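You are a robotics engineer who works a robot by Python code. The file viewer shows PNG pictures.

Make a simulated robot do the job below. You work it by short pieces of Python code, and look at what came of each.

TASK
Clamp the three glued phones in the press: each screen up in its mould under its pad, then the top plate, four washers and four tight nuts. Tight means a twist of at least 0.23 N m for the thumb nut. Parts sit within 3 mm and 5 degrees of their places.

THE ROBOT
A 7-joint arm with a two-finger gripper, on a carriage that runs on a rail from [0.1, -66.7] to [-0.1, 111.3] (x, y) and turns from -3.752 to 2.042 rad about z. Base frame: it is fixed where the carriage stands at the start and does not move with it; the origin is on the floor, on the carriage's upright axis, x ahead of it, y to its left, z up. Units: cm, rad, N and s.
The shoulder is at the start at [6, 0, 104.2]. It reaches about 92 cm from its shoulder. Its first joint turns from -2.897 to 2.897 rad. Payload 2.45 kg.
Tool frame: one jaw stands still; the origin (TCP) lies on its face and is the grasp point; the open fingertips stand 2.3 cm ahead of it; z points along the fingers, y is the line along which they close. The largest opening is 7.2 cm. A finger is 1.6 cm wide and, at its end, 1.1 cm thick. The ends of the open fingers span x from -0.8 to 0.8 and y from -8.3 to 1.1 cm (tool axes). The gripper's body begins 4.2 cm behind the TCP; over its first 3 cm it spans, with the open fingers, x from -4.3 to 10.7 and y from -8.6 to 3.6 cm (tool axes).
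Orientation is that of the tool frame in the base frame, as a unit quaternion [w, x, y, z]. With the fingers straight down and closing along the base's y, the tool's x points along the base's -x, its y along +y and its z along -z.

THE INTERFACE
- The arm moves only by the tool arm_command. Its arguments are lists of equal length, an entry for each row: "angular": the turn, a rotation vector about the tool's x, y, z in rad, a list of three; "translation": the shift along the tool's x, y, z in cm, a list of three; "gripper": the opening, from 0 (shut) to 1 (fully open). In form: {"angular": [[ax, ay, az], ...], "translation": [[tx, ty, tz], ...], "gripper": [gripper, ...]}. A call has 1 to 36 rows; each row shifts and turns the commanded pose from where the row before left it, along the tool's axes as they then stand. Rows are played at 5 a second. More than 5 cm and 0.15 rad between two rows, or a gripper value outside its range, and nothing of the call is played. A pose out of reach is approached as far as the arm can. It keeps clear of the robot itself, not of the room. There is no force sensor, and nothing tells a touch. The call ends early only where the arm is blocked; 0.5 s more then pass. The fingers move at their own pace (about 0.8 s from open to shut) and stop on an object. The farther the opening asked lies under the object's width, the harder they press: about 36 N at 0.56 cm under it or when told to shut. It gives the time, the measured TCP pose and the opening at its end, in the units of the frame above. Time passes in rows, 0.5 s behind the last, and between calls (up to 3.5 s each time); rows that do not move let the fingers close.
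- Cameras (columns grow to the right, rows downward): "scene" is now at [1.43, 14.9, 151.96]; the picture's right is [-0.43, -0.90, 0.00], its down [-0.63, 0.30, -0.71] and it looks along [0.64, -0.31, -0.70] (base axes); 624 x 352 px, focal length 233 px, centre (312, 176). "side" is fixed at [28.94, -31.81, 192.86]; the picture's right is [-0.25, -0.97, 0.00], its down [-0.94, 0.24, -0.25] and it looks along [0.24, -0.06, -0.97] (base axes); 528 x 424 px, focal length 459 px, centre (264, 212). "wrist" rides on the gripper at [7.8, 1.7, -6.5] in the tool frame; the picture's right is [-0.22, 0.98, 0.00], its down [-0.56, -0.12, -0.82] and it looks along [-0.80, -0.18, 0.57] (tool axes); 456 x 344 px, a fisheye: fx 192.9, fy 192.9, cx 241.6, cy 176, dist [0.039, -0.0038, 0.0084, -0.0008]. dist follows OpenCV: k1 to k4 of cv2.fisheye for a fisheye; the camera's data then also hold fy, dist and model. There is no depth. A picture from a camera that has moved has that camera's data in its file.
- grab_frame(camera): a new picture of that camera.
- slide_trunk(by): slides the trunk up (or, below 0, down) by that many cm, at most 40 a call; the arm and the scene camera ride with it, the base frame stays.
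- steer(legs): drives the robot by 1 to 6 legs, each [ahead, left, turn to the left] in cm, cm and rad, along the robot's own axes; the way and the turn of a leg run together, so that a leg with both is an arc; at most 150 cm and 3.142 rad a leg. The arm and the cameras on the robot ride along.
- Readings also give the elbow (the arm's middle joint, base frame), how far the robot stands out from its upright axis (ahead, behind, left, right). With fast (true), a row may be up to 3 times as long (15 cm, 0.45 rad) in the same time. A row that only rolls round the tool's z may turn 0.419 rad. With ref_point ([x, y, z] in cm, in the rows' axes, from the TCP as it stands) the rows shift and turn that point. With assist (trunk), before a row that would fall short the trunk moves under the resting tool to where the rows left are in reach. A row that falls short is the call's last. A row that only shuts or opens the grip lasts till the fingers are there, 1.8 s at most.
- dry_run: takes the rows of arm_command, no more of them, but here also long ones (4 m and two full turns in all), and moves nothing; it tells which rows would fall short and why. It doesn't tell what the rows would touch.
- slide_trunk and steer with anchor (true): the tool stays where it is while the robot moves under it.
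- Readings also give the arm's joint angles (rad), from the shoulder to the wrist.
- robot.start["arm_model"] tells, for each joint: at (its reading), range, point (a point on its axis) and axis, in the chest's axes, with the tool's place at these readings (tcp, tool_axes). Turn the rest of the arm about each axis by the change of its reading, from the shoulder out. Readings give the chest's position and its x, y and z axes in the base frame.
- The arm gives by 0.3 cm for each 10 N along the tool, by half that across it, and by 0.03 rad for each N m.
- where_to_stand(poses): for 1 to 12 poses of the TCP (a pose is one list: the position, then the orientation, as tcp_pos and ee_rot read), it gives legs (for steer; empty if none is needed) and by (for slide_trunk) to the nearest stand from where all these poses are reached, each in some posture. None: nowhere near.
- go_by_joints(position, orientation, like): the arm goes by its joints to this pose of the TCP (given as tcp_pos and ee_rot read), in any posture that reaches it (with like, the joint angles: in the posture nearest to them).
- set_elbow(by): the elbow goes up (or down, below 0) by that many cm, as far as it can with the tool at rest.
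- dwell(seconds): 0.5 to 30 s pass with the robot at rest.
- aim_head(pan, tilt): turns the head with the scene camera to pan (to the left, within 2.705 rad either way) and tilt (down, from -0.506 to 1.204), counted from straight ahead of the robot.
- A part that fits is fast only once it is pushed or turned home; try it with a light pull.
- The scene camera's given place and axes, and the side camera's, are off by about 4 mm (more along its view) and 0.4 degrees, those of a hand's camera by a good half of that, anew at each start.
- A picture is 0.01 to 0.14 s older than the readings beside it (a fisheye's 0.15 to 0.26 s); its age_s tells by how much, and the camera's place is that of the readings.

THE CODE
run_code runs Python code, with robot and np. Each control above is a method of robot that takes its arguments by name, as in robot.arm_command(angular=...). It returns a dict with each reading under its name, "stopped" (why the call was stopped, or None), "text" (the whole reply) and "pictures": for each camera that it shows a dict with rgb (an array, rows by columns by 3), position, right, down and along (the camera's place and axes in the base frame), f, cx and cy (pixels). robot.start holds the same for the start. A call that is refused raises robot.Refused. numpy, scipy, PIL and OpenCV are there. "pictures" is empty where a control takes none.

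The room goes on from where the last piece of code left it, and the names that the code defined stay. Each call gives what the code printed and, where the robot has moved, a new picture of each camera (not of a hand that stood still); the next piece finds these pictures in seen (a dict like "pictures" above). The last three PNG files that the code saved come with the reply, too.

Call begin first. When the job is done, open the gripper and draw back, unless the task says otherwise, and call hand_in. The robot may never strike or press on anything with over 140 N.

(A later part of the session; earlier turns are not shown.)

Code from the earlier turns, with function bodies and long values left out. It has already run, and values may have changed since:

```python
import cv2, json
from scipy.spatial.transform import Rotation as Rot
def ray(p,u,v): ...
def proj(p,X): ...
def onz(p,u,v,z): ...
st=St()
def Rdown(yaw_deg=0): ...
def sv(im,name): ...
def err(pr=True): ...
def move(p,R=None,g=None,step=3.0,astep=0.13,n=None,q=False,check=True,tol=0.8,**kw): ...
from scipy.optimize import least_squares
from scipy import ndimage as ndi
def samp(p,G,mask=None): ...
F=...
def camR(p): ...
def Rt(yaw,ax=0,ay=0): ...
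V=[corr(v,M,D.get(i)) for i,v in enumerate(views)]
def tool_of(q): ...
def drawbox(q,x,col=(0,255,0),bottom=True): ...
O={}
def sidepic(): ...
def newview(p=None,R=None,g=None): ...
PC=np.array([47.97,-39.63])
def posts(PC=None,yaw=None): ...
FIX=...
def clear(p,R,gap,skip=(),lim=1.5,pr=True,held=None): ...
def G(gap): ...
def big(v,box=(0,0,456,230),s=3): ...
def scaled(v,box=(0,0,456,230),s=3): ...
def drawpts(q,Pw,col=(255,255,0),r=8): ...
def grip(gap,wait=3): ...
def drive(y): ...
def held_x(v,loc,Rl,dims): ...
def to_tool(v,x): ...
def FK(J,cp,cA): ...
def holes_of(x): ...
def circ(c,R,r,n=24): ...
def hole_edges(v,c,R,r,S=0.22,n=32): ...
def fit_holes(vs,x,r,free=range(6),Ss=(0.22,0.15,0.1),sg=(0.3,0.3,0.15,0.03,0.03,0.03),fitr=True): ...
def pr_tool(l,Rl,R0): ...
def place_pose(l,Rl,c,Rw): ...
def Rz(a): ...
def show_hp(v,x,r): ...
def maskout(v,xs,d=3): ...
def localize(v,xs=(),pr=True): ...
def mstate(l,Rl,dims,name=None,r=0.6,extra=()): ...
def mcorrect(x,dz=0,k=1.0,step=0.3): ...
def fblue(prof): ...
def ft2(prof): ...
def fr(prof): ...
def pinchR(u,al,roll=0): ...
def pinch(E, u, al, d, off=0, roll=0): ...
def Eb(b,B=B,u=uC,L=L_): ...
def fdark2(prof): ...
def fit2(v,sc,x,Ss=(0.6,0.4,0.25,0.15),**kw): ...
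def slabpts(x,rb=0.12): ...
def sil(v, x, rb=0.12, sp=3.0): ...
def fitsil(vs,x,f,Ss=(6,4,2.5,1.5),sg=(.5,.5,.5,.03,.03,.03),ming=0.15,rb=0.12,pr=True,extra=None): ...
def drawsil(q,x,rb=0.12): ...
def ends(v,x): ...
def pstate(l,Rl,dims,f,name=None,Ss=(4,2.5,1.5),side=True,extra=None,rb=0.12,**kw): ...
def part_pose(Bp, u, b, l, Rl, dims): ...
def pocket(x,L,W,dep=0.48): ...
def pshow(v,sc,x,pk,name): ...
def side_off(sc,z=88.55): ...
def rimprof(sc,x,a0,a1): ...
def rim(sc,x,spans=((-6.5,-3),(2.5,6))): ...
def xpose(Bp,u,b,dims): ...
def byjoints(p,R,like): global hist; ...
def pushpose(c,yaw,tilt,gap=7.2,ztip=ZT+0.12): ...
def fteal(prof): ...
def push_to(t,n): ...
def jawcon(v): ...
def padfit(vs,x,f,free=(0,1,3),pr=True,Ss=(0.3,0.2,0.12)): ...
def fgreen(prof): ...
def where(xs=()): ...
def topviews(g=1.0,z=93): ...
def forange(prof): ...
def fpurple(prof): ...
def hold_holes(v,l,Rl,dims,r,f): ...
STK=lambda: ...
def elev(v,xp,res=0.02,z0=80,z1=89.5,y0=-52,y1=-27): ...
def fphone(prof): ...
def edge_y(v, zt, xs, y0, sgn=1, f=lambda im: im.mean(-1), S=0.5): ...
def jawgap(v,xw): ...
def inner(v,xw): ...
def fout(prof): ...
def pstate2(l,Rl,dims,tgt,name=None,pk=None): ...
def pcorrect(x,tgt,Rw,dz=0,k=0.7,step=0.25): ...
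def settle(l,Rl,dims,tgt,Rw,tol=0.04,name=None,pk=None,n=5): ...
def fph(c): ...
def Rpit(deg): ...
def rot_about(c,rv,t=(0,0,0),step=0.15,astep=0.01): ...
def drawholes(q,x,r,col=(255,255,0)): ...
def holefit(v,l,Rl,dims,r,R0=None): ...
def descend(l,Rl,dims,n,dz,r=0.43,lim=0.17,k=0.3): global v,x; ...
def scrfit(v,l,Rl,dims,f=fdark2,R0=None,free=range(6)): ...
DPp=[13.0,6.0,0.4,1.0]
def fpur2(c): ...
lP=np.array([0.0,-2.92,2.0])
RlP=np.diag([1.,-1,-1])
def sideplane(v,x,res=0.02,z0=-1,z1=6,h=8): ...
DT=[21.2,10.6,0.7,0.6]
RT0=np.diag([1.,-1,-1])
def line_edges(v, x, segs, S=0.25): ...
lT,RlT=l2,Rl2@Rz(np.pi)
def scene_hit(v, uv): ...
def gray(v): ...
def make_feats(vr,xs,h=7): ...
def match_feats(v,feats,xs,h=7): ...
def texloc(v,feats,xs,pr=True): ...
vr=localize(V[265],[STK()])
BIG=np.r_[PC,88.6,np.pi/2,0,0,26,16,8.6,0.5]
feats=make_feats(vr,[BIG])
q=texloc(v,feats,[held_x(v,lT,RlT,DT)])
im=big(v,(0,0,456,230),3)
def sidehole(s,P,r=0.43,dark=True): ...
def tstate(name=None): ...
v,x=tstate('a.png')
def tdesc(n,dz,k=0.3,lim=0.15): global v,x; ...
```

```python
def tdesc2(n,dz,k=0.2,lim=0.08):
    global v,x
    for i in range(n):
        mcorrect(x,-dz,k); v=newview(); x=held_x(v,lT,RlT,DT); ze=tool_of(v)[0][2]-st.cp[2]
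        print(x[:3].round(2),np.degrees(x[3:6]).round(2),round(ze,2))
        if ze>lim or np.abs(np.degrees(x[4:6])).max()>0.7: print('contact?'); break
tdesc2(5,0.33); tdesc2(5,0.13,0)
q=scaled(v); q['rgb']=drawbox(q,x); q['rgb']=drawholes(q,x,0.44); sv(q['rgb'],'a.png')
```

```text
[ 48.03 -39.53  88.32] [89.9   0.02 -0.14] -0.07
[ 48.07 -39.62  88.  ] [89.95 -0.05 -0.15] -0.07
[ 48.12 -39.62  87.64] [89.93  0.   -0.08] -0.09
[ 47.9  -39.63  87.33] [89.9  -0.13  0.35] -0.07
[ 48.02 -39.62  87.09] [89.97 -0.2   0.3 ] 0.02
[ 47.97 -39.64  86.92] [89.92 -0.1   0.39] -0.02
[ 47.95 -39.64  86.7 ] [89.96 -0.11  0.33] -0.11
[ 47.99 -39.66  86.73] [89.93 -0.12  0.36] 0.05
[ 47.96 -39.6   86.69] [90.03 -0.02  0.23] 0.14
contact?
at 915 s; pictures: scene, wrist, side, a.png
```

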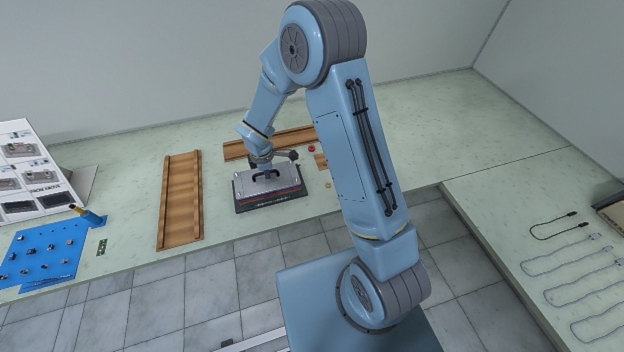

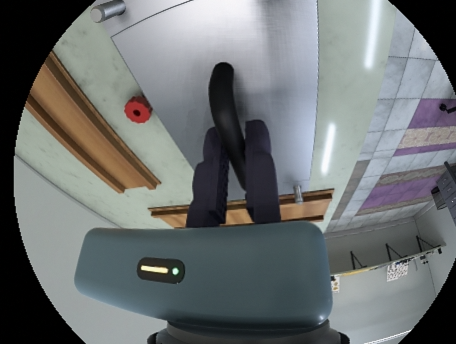

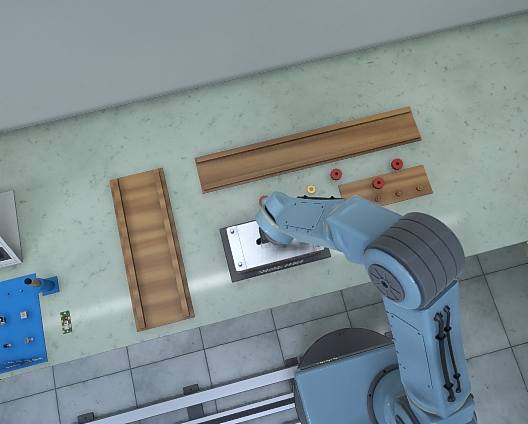

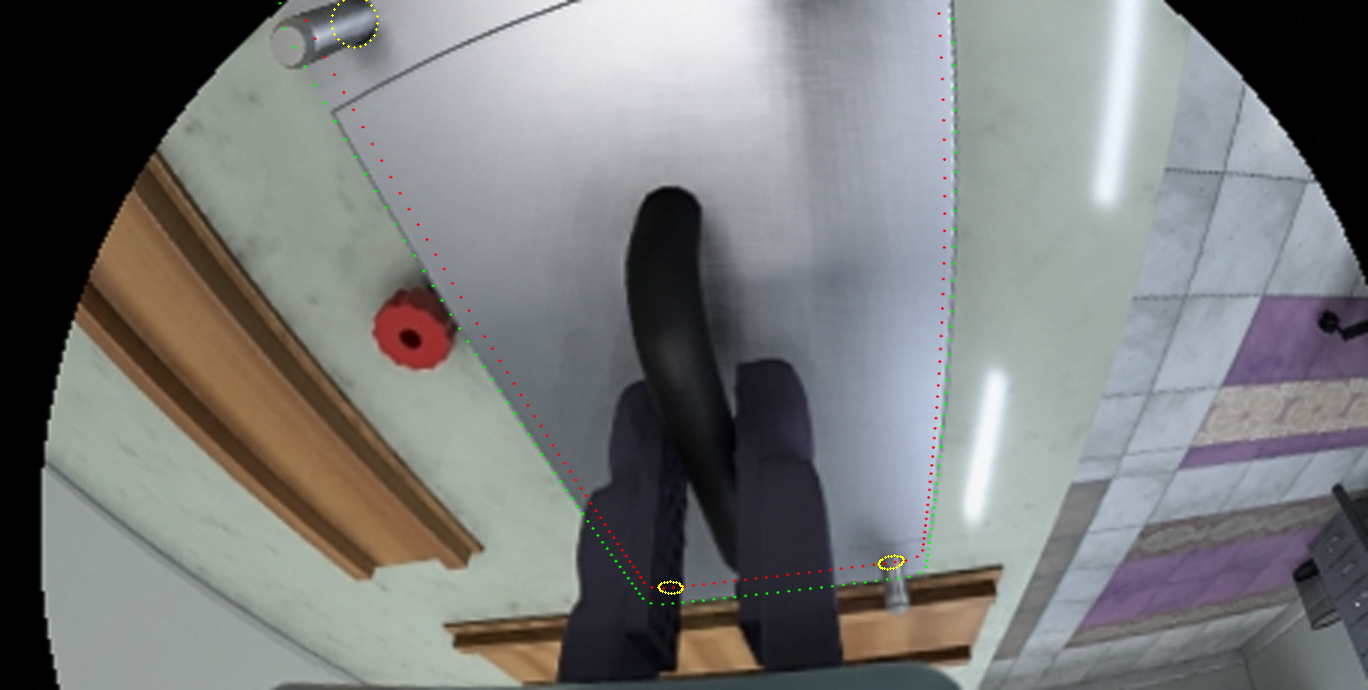

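```python
print(grip(3.0,3)); move(st.cp+st.cR@[0,0.6,-0.1],q=True); move(st.cp+[0,0,8],step=1.5,q=True)
O['top']=np.r_[PC,86.7,np.pi/2,0,0,21.2,10.6,0.8,0.6]; TOPZ=86.7
FIX['handle']=np.r_[PC,90.25,np.pi/2,0,0,9.2,1.1,3.55,0.5]
O['mO'][2]=83.68
move([39,-29,99],Rdown(0),g=G(1.0),q=True)
vf=newview([36.5,-27,86.5],Rt(0,0,-30))
sv(elev(vf,PC[0]-5.3,z1=91),'a.png')
move([39,-29,98],Rdown(0),q=True)
```

```text
3.05
at 925 s; pictures: scene, wrist, side, a.png
```

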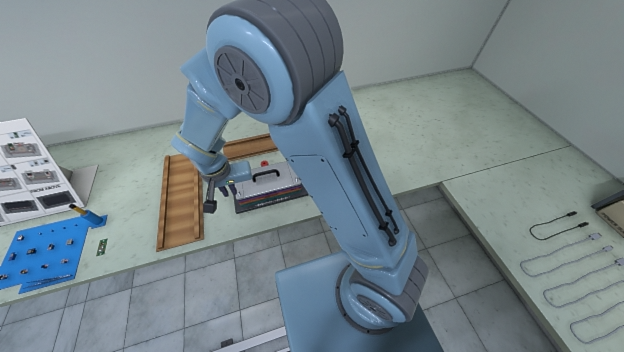

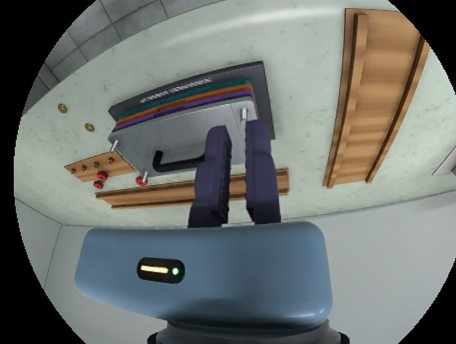

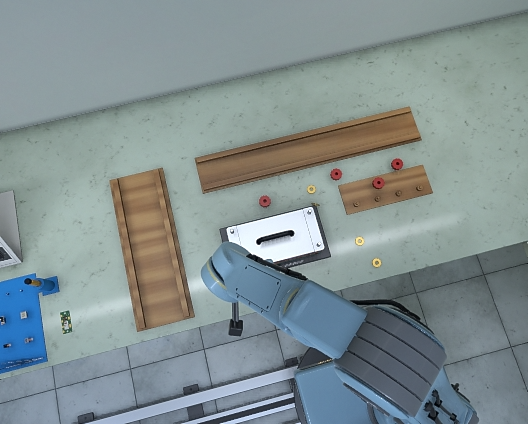

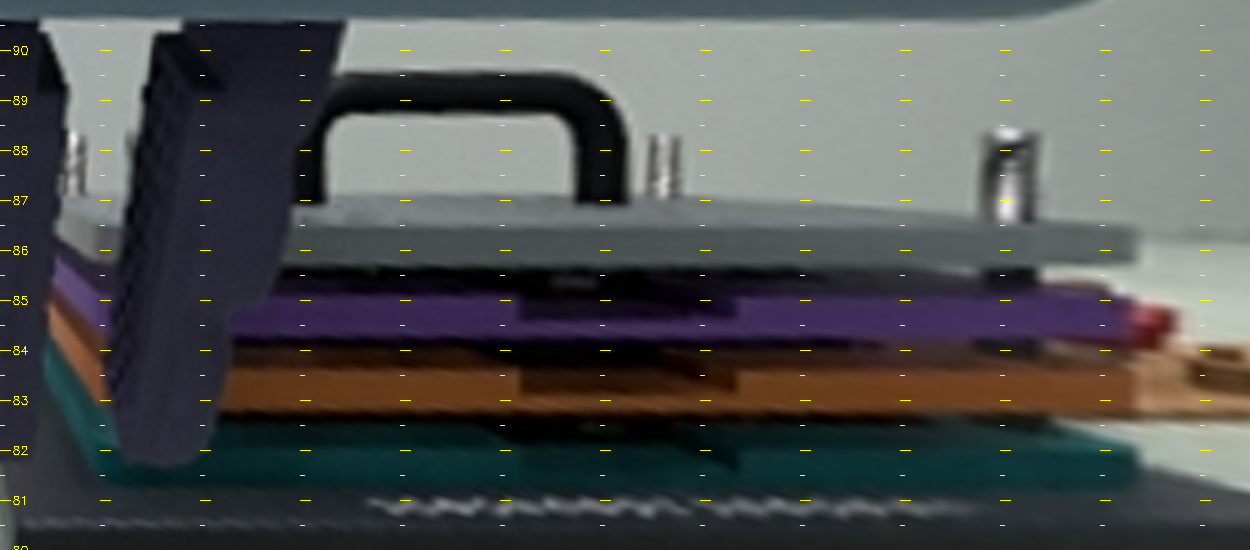

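```python
print(F); print(O['w4'])
move([42,-50,98],Rdown(0),g=G(3.6),q=True)
W2=np.array([43.27,-60.23,80.1])
vs=[newview(W2+[0,1.5,6],Rdown(0)),newview(W2+[1.0,1,4.5],Rdown(-60))]
sv(np.vstack([scaled(v,(140,20,340,180),3)['rgb'] for v in vs]),'a.png')
```

```text
{'w1': (array([ 37.09, -62.68,  80.04]), 'w', 1.1), 'w2': (array([ 43.27, -60.23,  80.05]), 'w', 1.1), 'w3': (array([ 59.19, -52.26,  80.05]), 'w', 1.1), 'n1': (array([ 58.79, -39.88,  81.15]), 'n', 1.5), 'n2': (array([ 61.2 , -59.34,  81.19]), 'n', 1.5), 'n3': (array([ 56.09, -68.99,  81.42]), 'n', 1.5), 'n4': (array([ 59.9 , -75.34,  81.16]), 'n', 1.5), 'p1': (array([ 37.68, -28.01,  82.14]), 'p', 0.42), 'p2': (array([ 45.64, -28.52,  82.12]), 'p', 0.42), 'p3': (array([38.82, -9.24, 82.38]), 'p', 0.42), 'p4': (array([46.8 , -9.72, 82.39]), 'p', 0.42), 't1': (array([ 50.94, -19.01,  82.29]), 't', 0.58), 't2': (array([ 58.93, -18.99,  82.28]), 't', 0.58), 't3': (array([50.89, -0.17, 82.27]), 't', 0.58), 't4': (array([58.9 , -0.13, 82.24]), 't', 0.58), 'o1': ([67.3, -9, 83], 'o', 0.53), 'o2': (array([68.86, -1.63, 82.79]), 'o', 0.53), 'o3': (array([ 85.14, -13.81,  80.94]), 'o', 0.53), 'o4': ([87.5, -5.6, 81.7], 'o', 0.53), 'k1': (array([ 34.64, -71.49,  80.67]), 'k', 0.42), 'k2': (array([ 42.26, -69.08,  80.67]), 'k', 0.42), 'k3': (array([ 47.97, -87.02,  80.66]), 'k', 0.42), 'k4': (array([ 40.36, -89.42,  80.66]), 'k', 0.42)}
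[ 55.1 -52.4  82.1   0.    0.    0.    2.2   2.2   2.1   1.1]
at 932 s; pictures: scene, wrist, side, a.png
```

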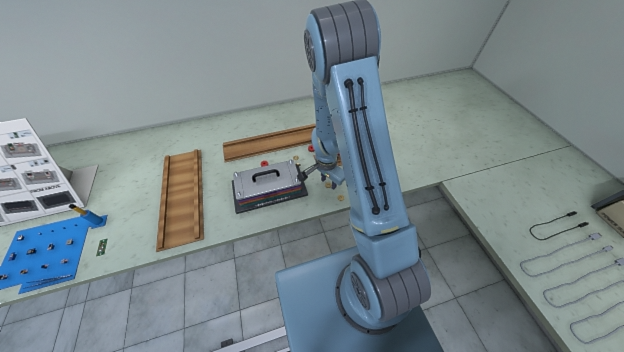

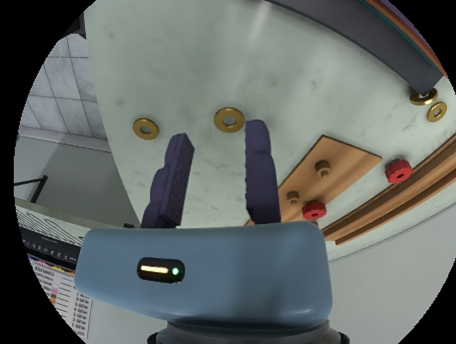

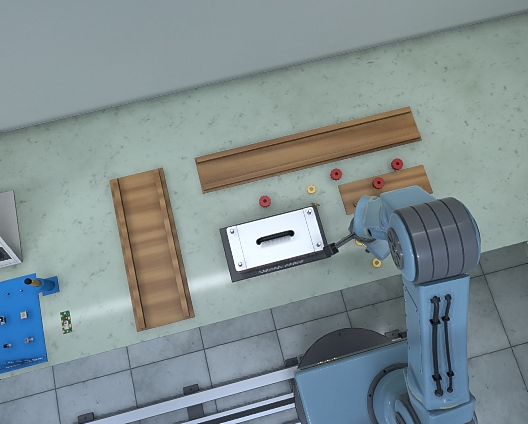

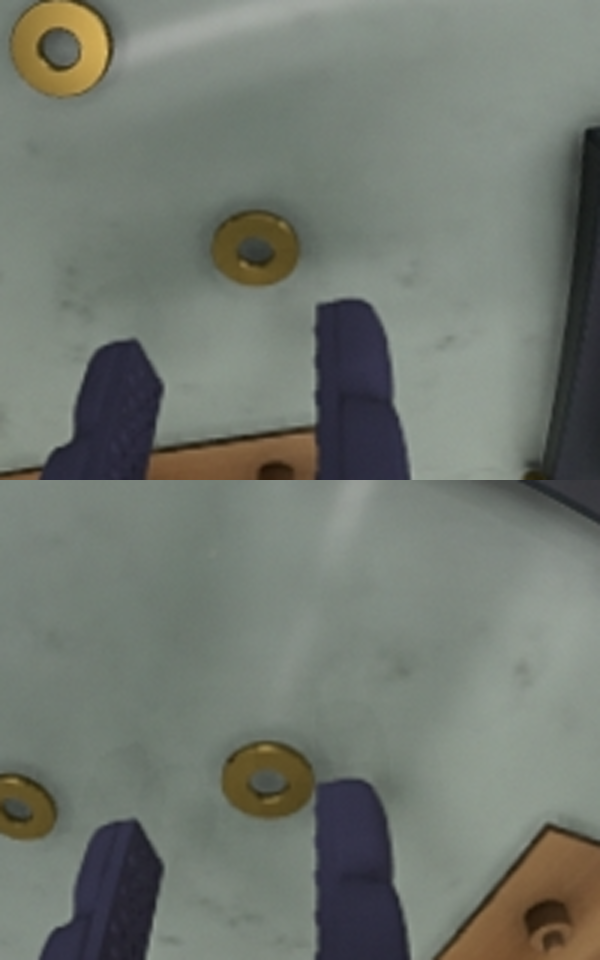

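```python
def rays(v,uv):
    return np.array([ray(v,*u)[1] for u in uv])
_rc={}
def camrays(v):
    if 'D' not in _rc:
        Rc=camR(v); uu,vv=np.meshgrid(np.arange(456),np.arange(344)); D=np.zeros((344,456,3))
        sub=np.zeros((87,115,3))
        for i in range(87):
            for j in range(115): sub[i,j]=Rc.T@ray(v,4*j,4*i)[1]
        for k in range(3): D[...,k]=ndi.map_coordinates(sub[...,k],[vv/4,uu/4],order=3,mode='nearest')
        _rc['D']=D/np.linalg.norm(D,axis=2,keepdims=True)
    return _rc['D']@camR(v).T
def gold(im): im=im.astype(float); return (im[...,0]*0.6+im[...,1]*0.4-im[...,2])/(im.mean(-1)+25)
def nrm(a,b): n=np.array([a,b,1.]); return n/np.linalg.norm(n)
def ring_cov(o,D,c,n,ro,ri,T,px):
    dn=D@n; t1=((c-o)@n)/dn; t2=((c-n*T-o)@n)/dn; A=o+D*t1[:,None]-c; B=o+D*t2[:,None]-(c-n*T); d=B-A
    s=np.clip(-(A*d).sum(1)/np.maximum((d*d).sum(1),1e-9),0,1); Pm=A+s[:,None]*d; rm=np.linalg.norm(Pm,axis=1)
    ra,rb=np.linalg.norm(A,axis=1),np.linalg.norm(B,axis=1); Px=np.where((ra>rb)[:,None],A,B); rx=np.maximum(ra,rb)
    def sc(P,r): u=P/np.maximum(r,1e-6)[:,None]; return np.abs(t1)*px*np.sqrt(1+((u*D).sum(1)/dn)**2)
    from scipy.special import ndtr
    return ndtr((ro-rm)/sc(Pm,rm))*ndtr((rx-ri)/sc(Px,rx))
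def ringfit(vs,c,R0=np.eye(3),dims=None,sg=(.5,.5,.2,1e-4,1e-4),sd=(1e-4,)*3,pr=True,name=None,f=gold,useMask=True,pv=1e-4):
    dims=np.array(DW if dims is None else dims,float); z=np.r_[c,0,0,dims,np.zeros(3*len(vs))]; z0=z.copy(); S=np.r_[sg,sd,[pv]*3*len(vs)]
    for px in (2.5,1.3,0.8):
        dat=[]
        for v in vs:
            D=camrays(v); d=z[:3]-v['position']; L=np.linalg.norm(d); k=(D@(d/L)>np.cos((dims[0]+0.15+0.25*px)/L))&(v['rgb'].sum(-1)>30)
            if useMask: k&=v['mask']
            g=f(v['rgb']); g=ndi.gaussian_filter(g,np.sqrt(max(px**2-0.64,0))); dat.append((v['position'],D[k],g[k],k))
        def res(z,ret=False):
            o=[];cs=[]
            for i,(p_,D,g,k) in enumerate(dat):
                cv_=ring_cov(p_,D,z[:3]+z[8+3*i:11+3*i],R0@nrm(z[3],z[4]),*z[5:8],px/200); A=np.c_[np.ones_like(cv_),cv_]; co=np.linalg.lstsq(A,g,rcond=None)[0]; o.append((g-A@co)/0.08); cs.append(cv_)
            return cs if ret else np.r_[np.concatenate(o)*0.5,(z-z0)/S]
        s=least_squares(res,z,loss='soft_l1',x_scale=np.minimum(S,0.1),diff_step=None); z=s.x
    n=R0@nrm(z[3],z[4])
    if pr: print('   ring c',z[:3].round(3),'n',n.round(3),'dims',z[5:8].round(3),'rms',s.fun.std().round(2))
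    if name:
        ims=[]
        for v in vs:
            u=proj(v,z[None,:3])[0].astype(int); q=scaled(v,(u[0]-35,max(u[1]-30,0),u[0]+35,max(u[1]-30,0)+60),8); Rn=Rot.align_vectors([n],[[0,0,1]])[0].as_matrix()
            for r in z[5:7]: q=drawpts(q,circ(z[:3],Rn,r,32),(0,255,255),10); q=drawpts(q,circ(z[:3]-n*z[7],Rn,r,32),(255,0,0),8)
            ims.append(q['rgb'])
        sv(np.hstack(ims),name)
    return z[:3],n,z[5:8]
DW=np.array([1.12,0.43,0.22])
c,n,d=ringfit(vs,W2,sd=(.1,.1,.1),name='a.png',pv=0.03)
c1,n,d1=ringfit(vs,[37.09,-62.68,80.1],sd=(.1,.1,.1),name='b.png',pv=0.03)
```

```text
   ring c [ 43.37 -60.24  80.08] n [0. 0. 1.] dims [1.08 0.44 0.18] rms 0.15
   ring c [ 37.14 -62.71  80.09] n [-0.  0.  1.] dims [1.09 0.42 0.15] rms 0.17
at 932 s; pictures: a.png, b.png
```

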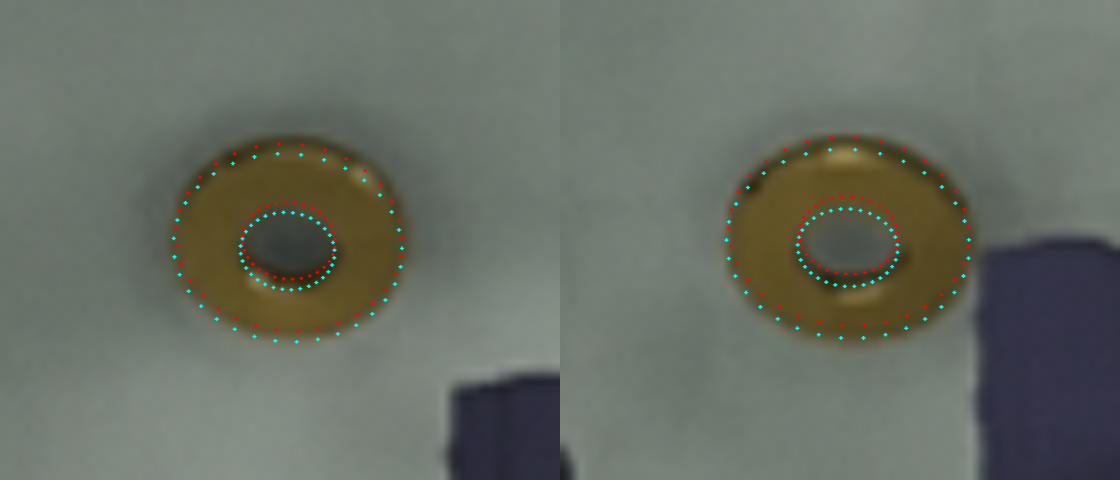

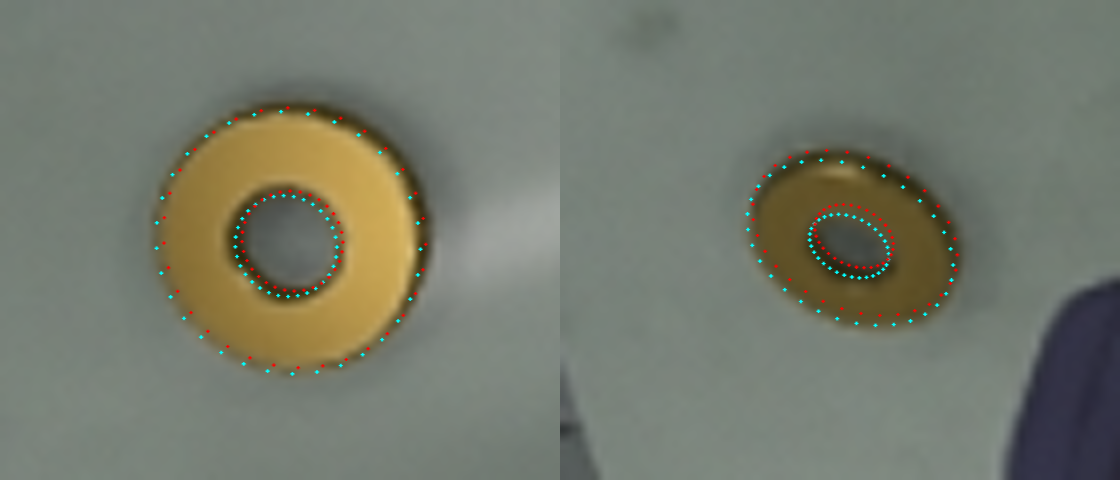

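```python
def gold2(im): im=im.astype(float); return np.clip((0.5*im[...,0]-1.5*im[...,2])/130,-0.65,0)
c,n,d=ringfit(vs,W2,sd=(.1,.1,.1),name='a.png',pv=0.03,f=gold2)
c1,n,d1=ringfit(vs,[37.09,-62.68,80.1],sd=(.1,.1,.1),name='b.png',pv=0.03,f=gold2)
```

```text
ring c [ 43.37 -60.24  80.05] n [0. 0. 1.] dims [1.09 0.4  0.18] rms 0.29
   ring c [ 37.13 -62.71  80.08] n [-0. -0.  1.] dims [1.09 0.4  0.18] rms 0.38
at 932 s; pictures: a.png, b.png
```

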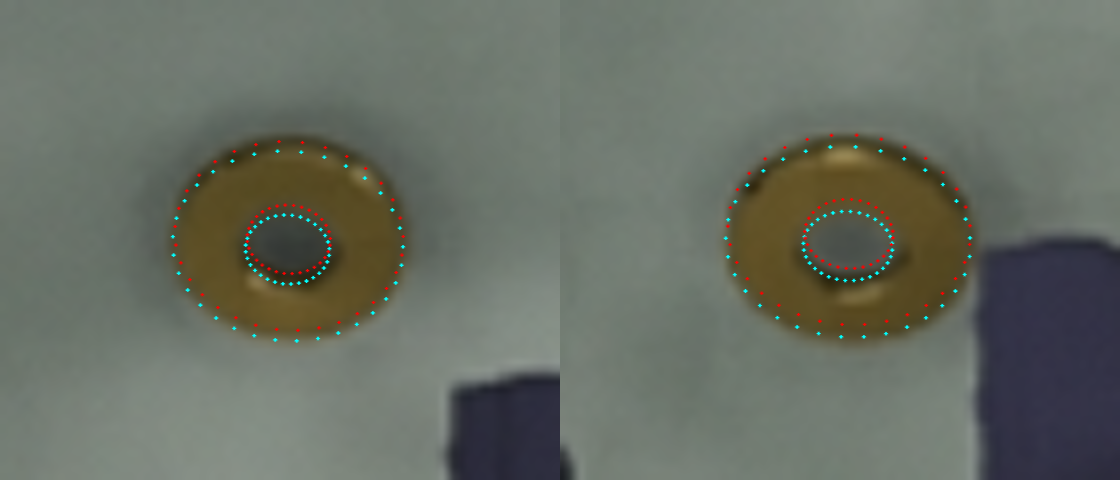

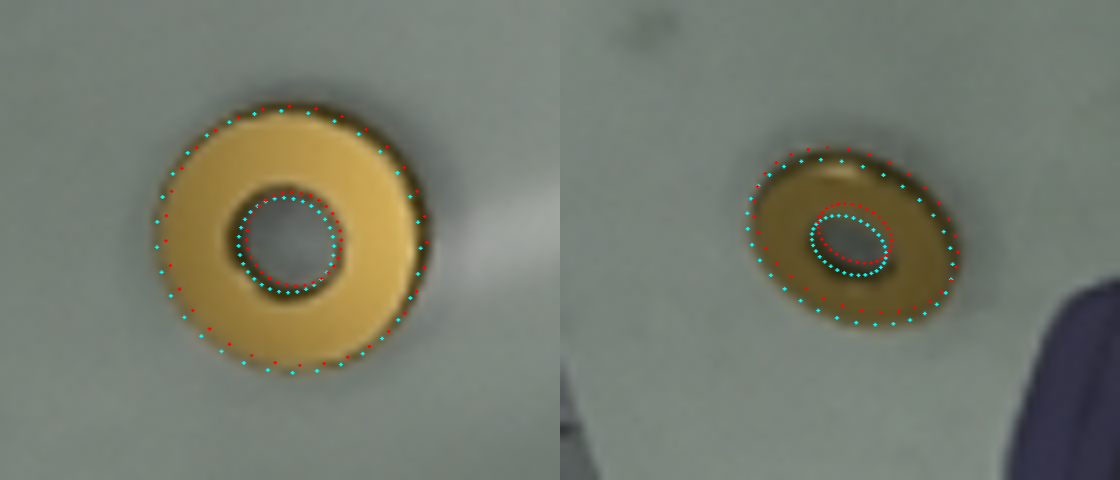

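```python
DW=np.array([1.09,0.41,0.2])
def wtool(v,c,name=None,**kw):
    c,n,_=ringfit([v],c,f=gold2,name=name,pr=False,**kw); p,R=tool_of(v); return c,R.T@(c-p)
def wapproach(c,yaw,gap=3.1):
    R=Rdown(yaw); p=np.r_[c[:2],82.75]+R[:,1]*(1.1+0.3); o=clear(p-[0,0,0.5],R,gap,skip=['w4'],lim=1.0)
    move(np.r_[st.cp[:2],max(st.cp[2],86)],q=True) if st.cp[2]<86 else None
    move(p+[0,0,4],R,g=G(gap),q=True); move(p,R,step=1.5,q=True)
    v=newview(); c,l=wtool(v,c,sg=(.5,.5,.05,1e-4,1e-4)); print(l)
    move(st.cp+R@[l[0],l[1]+1.35,0],q=True); return c
def wdown(c,n=6,dz=0.1):
    for i in range(n):
        move(st.cp+[0,0,-dz],q=True); v=newview(); c2,l=wtool(v,c,sg=(.5,.5,.3,1e-4,1e-4)); ze=tool_of(v)[0][2]-st.cp[2]
        print('cmd',st.cp[2].round(2),'z',tool_of(v)[0][2].round(2),'read',st.p[2],'l',l.round(2),'uv',proj(v,c2[None])[0].round(2))
        if ze>0.12: break
    return v,c2
move([43.3,-59,88],Rdown(0),q=True)
c=wapproach(c,0)
v,c2=wdown(c)
sv(scaled(v,(160,80,300,190),6)['rgb'],'a.png')
```

```text
clear: [(-0.05, 'fix', 'table'), (-0.05, 'mov', 'table')]
[ 0.03 -1.49  2.49]
cmd 82.65 z 82.58 read 82.63 l [-0.03 -1.36  2.41] uv [224.3  134.59]
cmd 82.55 z 82.48 read 82.48 l [-0.   -1.35  2.28] uv [224.16 135.68]
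cmd 82.45 z 82.32 read 82.31 l [ 0.03 -1.33  2.2 ] uv [224.16 136.17]
cmd 82.35 z 82.32 read 82.31 l [ 0.09 -1.31  2.13] uv [224.12 136.19]
cmd 82.25 z 82.32 read 82.31 l [ 0.1  -1.31  2.12] uv [224.14 136.2 ]
cmd 82.15 z 82.33 read 82.31 l [ 0.07 -1.32  2.15] uv [224.17 136.21]
at 942 s; pictures: scene, wrist, side, a.png
```

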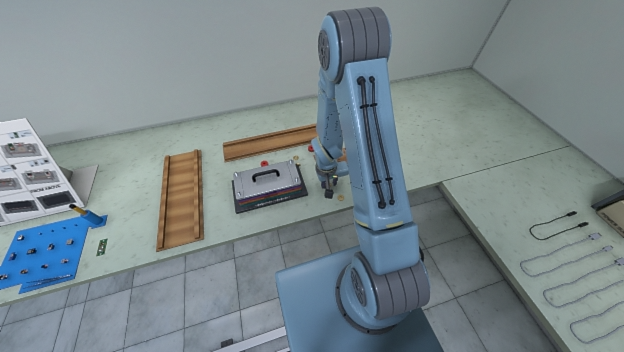

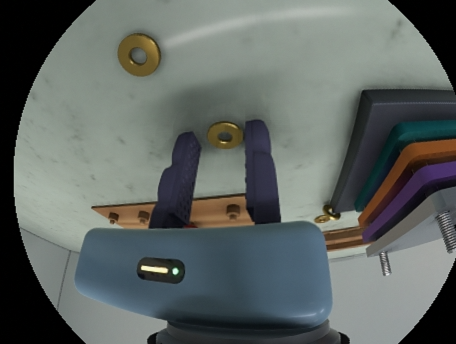

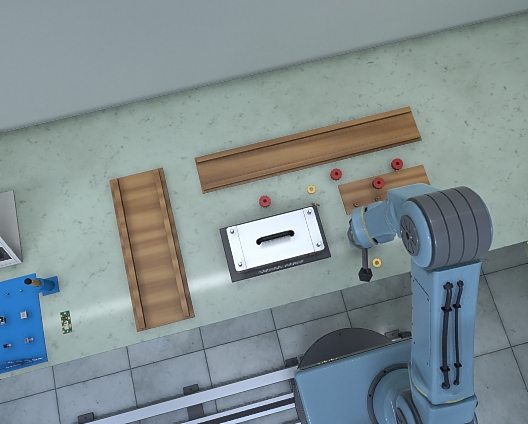

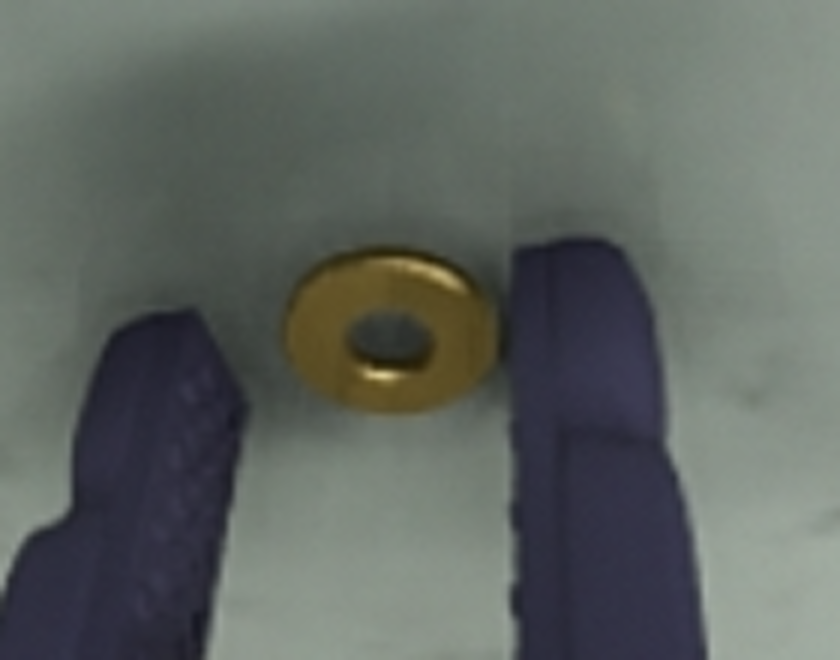

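```python
move(np.r_[st.cp[:2],82.34],q=True); err()
print(grip(2.45,2),grip(1.8,4))
v=newview(); c2,l=wtool(v,c2+[0,0.25,0],sg=(.5,.5,.2,1e-4,1e-4)); print(l)
move(st.cp+[0,0,3],step=0.5,q=True)
def wheld(v,l,name=None):
    p,R=tool_of(v); c,n,_=ringfit([v],p+R@l,R0=R@np.diag([1.,-1,-1]),sg=(.3,.3,.05,.05,.05),f=gold2,name=name,pr=False,useMask=True)
    l=R.T@(c-p); n=R.T@n; print('   held',l.round(3),'n',n.round(3),'gap',v['gap']); return l,n
v=newview(); lW,nW=wheld(v,np.array([0,-1.07,2.12]),'a.png')
```

```text
err [ 0.06  0.12 -0.03] ang [0.0, -0.002, -0.006]
2.43 2.07
[-0.01 -1.02  2.2 ]
   held [-0.05 -1.01  2.21] n [-0.01  0.02 -1.  ] gap 2.07
at 947 s; pictures: scene, wrist, side, a.png
```

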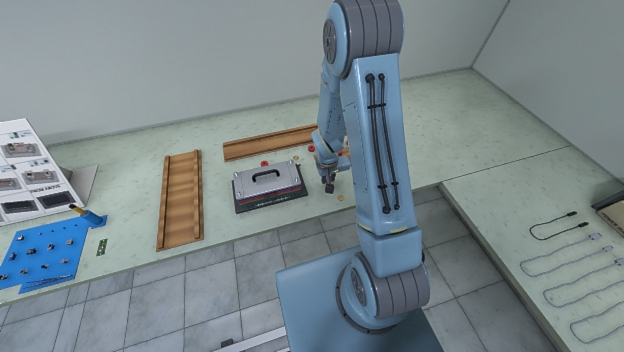

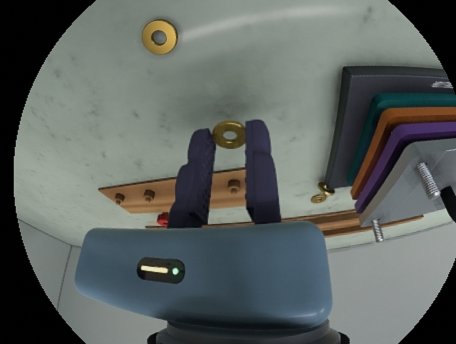

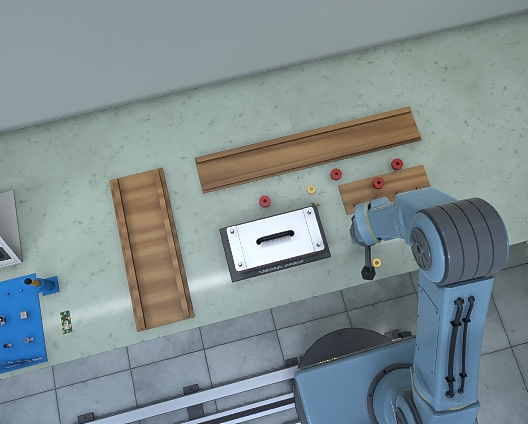

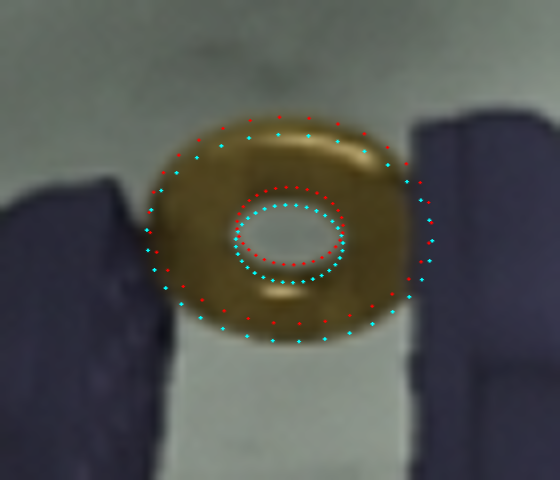

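```python
def wheld(v,l,name=None,sz=0.01):
    p,R=tool_of(v); c,n,_=ringfit([v],p+R@l,R0=R@np.diag([1.,-1,-1]),sg=(.3,.3,sz,.05,.05),f=gold2,name=name,pr=False,useMask=True)
    l=R.T@(c-p); n=R.T@n; print('   held',l.round(3),'n',n.round(3),'gap',v['gap']); return l,n
lW,nW=wheld(v,np.array([0,-1.02,2.24]))
def OCC(): return [STK(),FIX['handle']]
def wstate(k,l,name=None,rr=(1.09,0.41)):
    v=localize(newview(),OCC(),pr=False); p,R=tool_of(v); c=p+R@l; d=c[:2]-posts()[k]
    print('   held-post',d.round(3),'z',c[2].round(2),'zerr',(p[2]-st.cp[2]).round(2),'loc',(p-st.mp).round(2))
    if name:
        q=scaled(v,(170,70,290,170),8)
        for r in rr: q=drawpts(q,circ(c,R,r,32),(0,255,255),10)
        for z in (88.55,): q=drawpts(q,circ(np.r_[posts()[k],z],np.eye(3),0.3),(255,255,0),10)
        q=drawpts(q,circ(np.r_[posts()[k],86.65],np.eye(3),0.43),(255,0,0),10)
        sv(q['rgb'],name)
    return v,c,d
def wover(k,l,yaw,z):
    R=Rdown(yaw); return np.r_[posts()[k],z]-R@l,R
p,R=wover('NR',lW,0,90.6)
move(np.r_[st.cp[:2],95],q=True); move(p+[0,0,2],R,q=True); move(p,R,step=1,q=True)
v,c,d=wstate('NR',lW,'a.png')
move(st.cp+np.r_[-d*0.8,-(c[2]-89.1)],step=0.6,q=True); v,c,d=wstate('NR',lW,'b.png')
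```

```text
held [-0.08 -1.02  2.24] n [-0.    0.02 -1.  ] gap 2.07
   held-post [0.03 0.11] z 90.45 zerr -0.16 loc [-0.11 -0.1   0.01]
   held-post [-0.08  0.01] z 89.18 zerr -0.07 loc [-0.08 -0.02 -0.02]
at 952 s; pictures: scene, wrist, side, a.png, b.png
```

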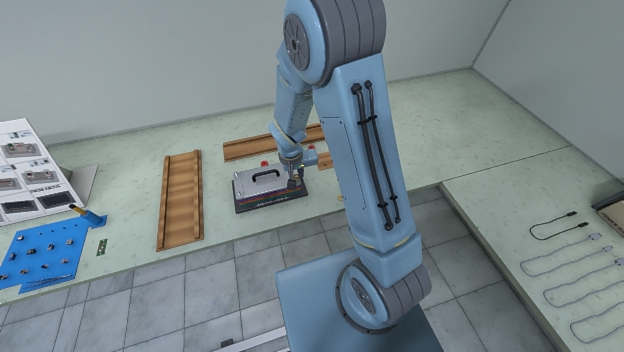

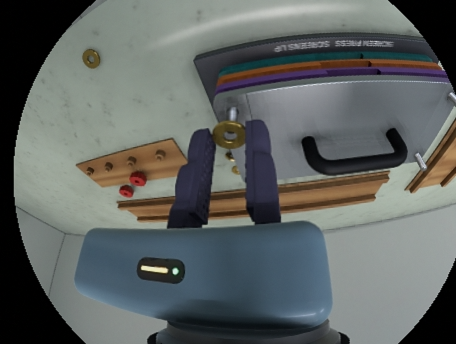

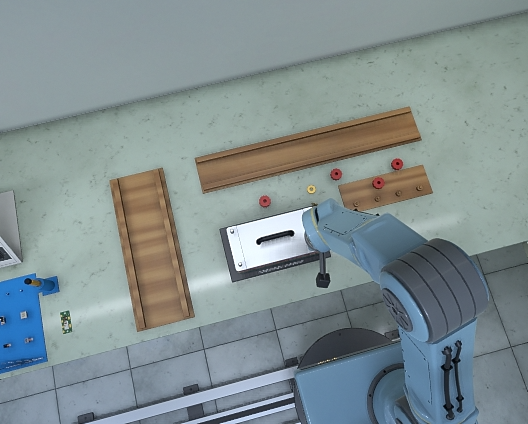

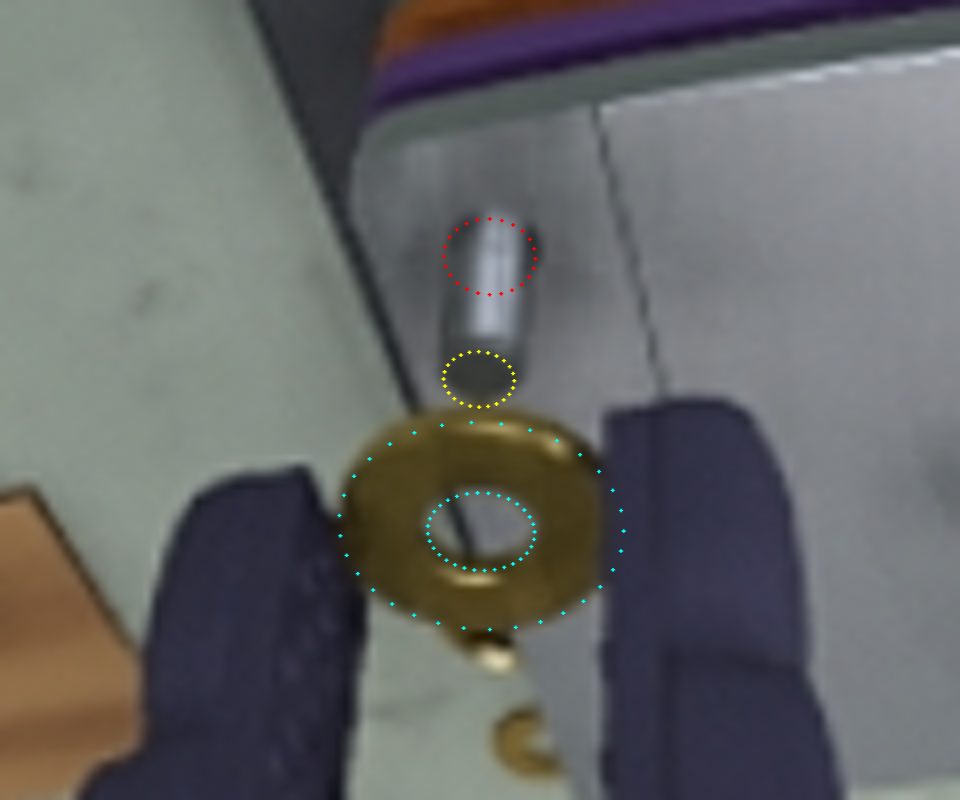

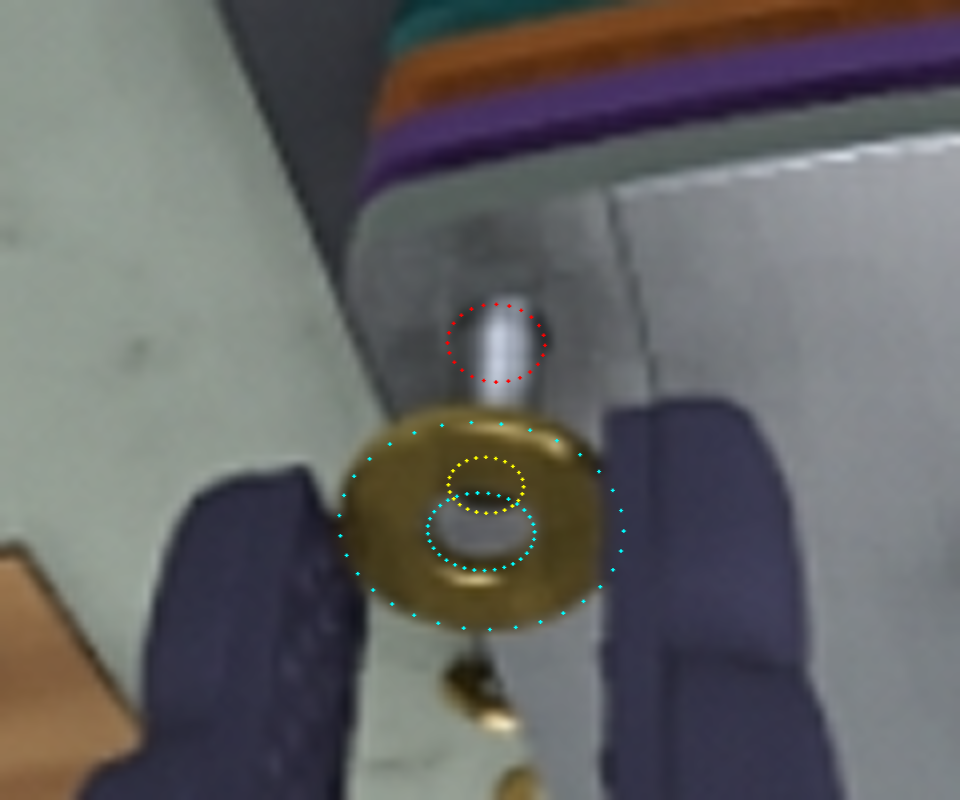

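```python
move(st.cp+np.r_[-d*0.7,-0.25],q=True); v,c,d=wstate('NR',lW)
if np.linalg.norm(d)>0.06: move(st.cp+np.r_[-d*0.6,0],q=True); v,c,d=wstate('NR',lW)
move(st.cp+np.r_[-d*0.4,-0.2],q=True); v,c,d=wstate('NR',lW,'a.png')
move(st.cp+np.r_[-d*0.4,-0.25],q=True); v,c,d=wstate('NR',lW,'b.png')
```

```text
held-post [ 0.03 -0.04] z 88.8 zerr -0.2 loc [-0.08  0.   -0.03]
   held-post [ 0.02 -0.03] z 88.66 zerr -0.14 loc [-0.05  0.   -0.03]
   held-post [ 0.03 -0.04] z 88.46 zerr -0.1 loc [-0.08 -0.02 -0.02]
at 955 s; pictures: scene, wrist, side, a.png, b.png
```

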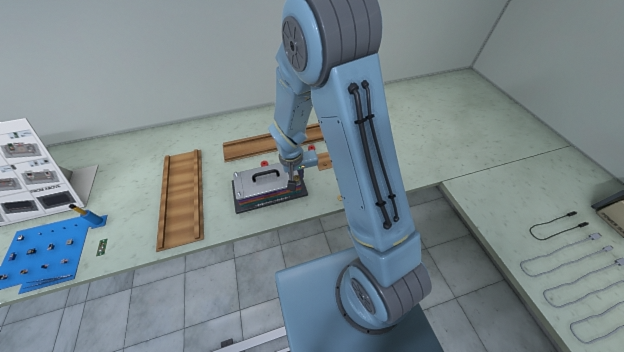

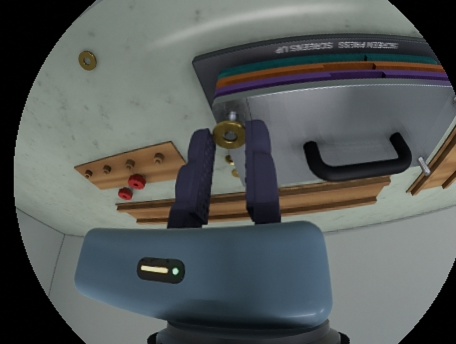

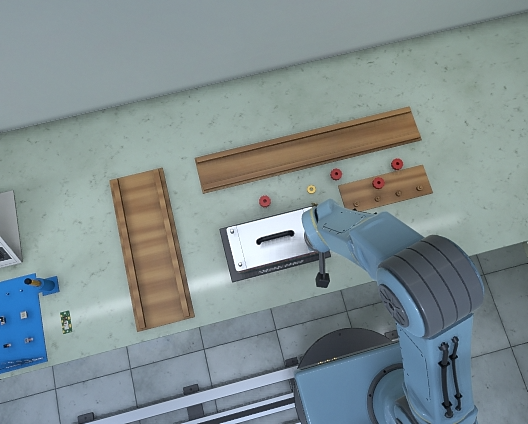

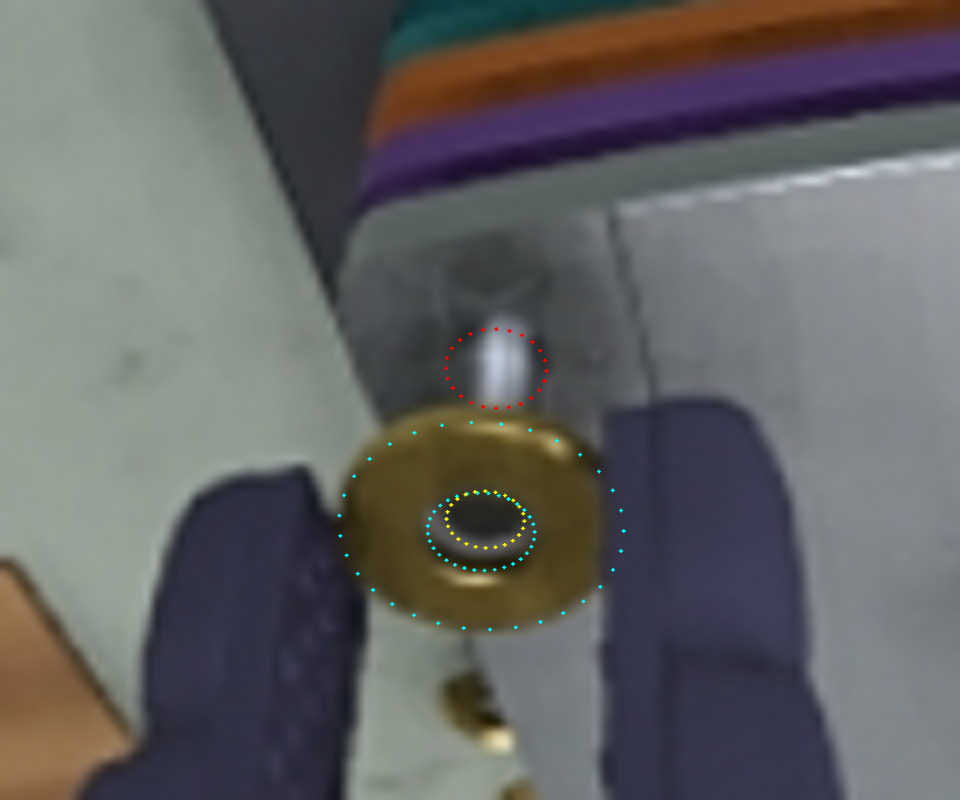

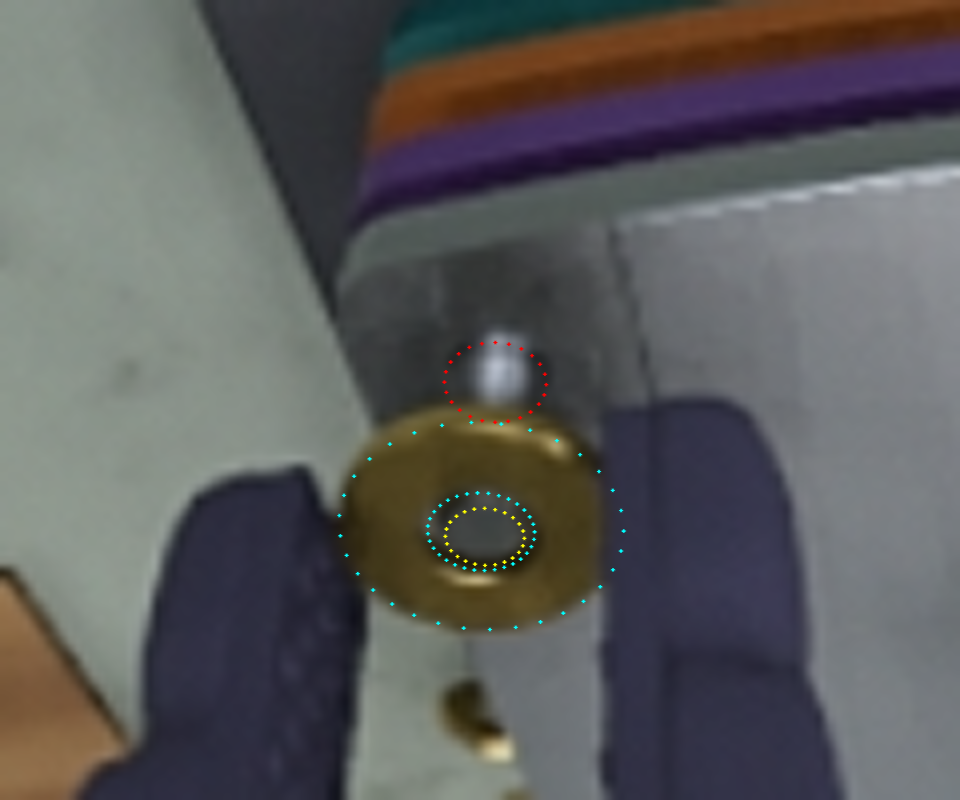

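```python
for i in range(4):
    move(st.cp+np.r_[-d*0.3,-0.32],q=True); v,c,d=wstate('NR',lW,'a.png')
print(grip(3.2,3))
move(st.cp+st.cR@[0,0.4,0],q=True); move(st.cp+[0,0,2.5],step=0.8,q=True)
v,c,d=wstate('NR',lW,'b.png',())
```

```text
held-post [ 0.01 -0.02] z 88.2 zerr -0.03 loc [-0.02  0.01 -0.01]
   held-post [ 0.04 -0.06] z 87.78 zerr -0.13 loc [-0.05  0.   -0.03]
   held-post [ 0.01 -0.03] z 87.57 zerr -0.02 loc [-0.01 -0.05  0.02]
   held-post [ 0.06 -0.06] z 87.05 zerr -0.22 loc [-0.01 -0.03  0.01]
3.19
   held-post [-0.12  0.39] z 89.6 zerr -0.17 loc [-0.08 -0.06 -0.02]
at 962 s; pictures: scene, wrist, side, a.png, b.png
```

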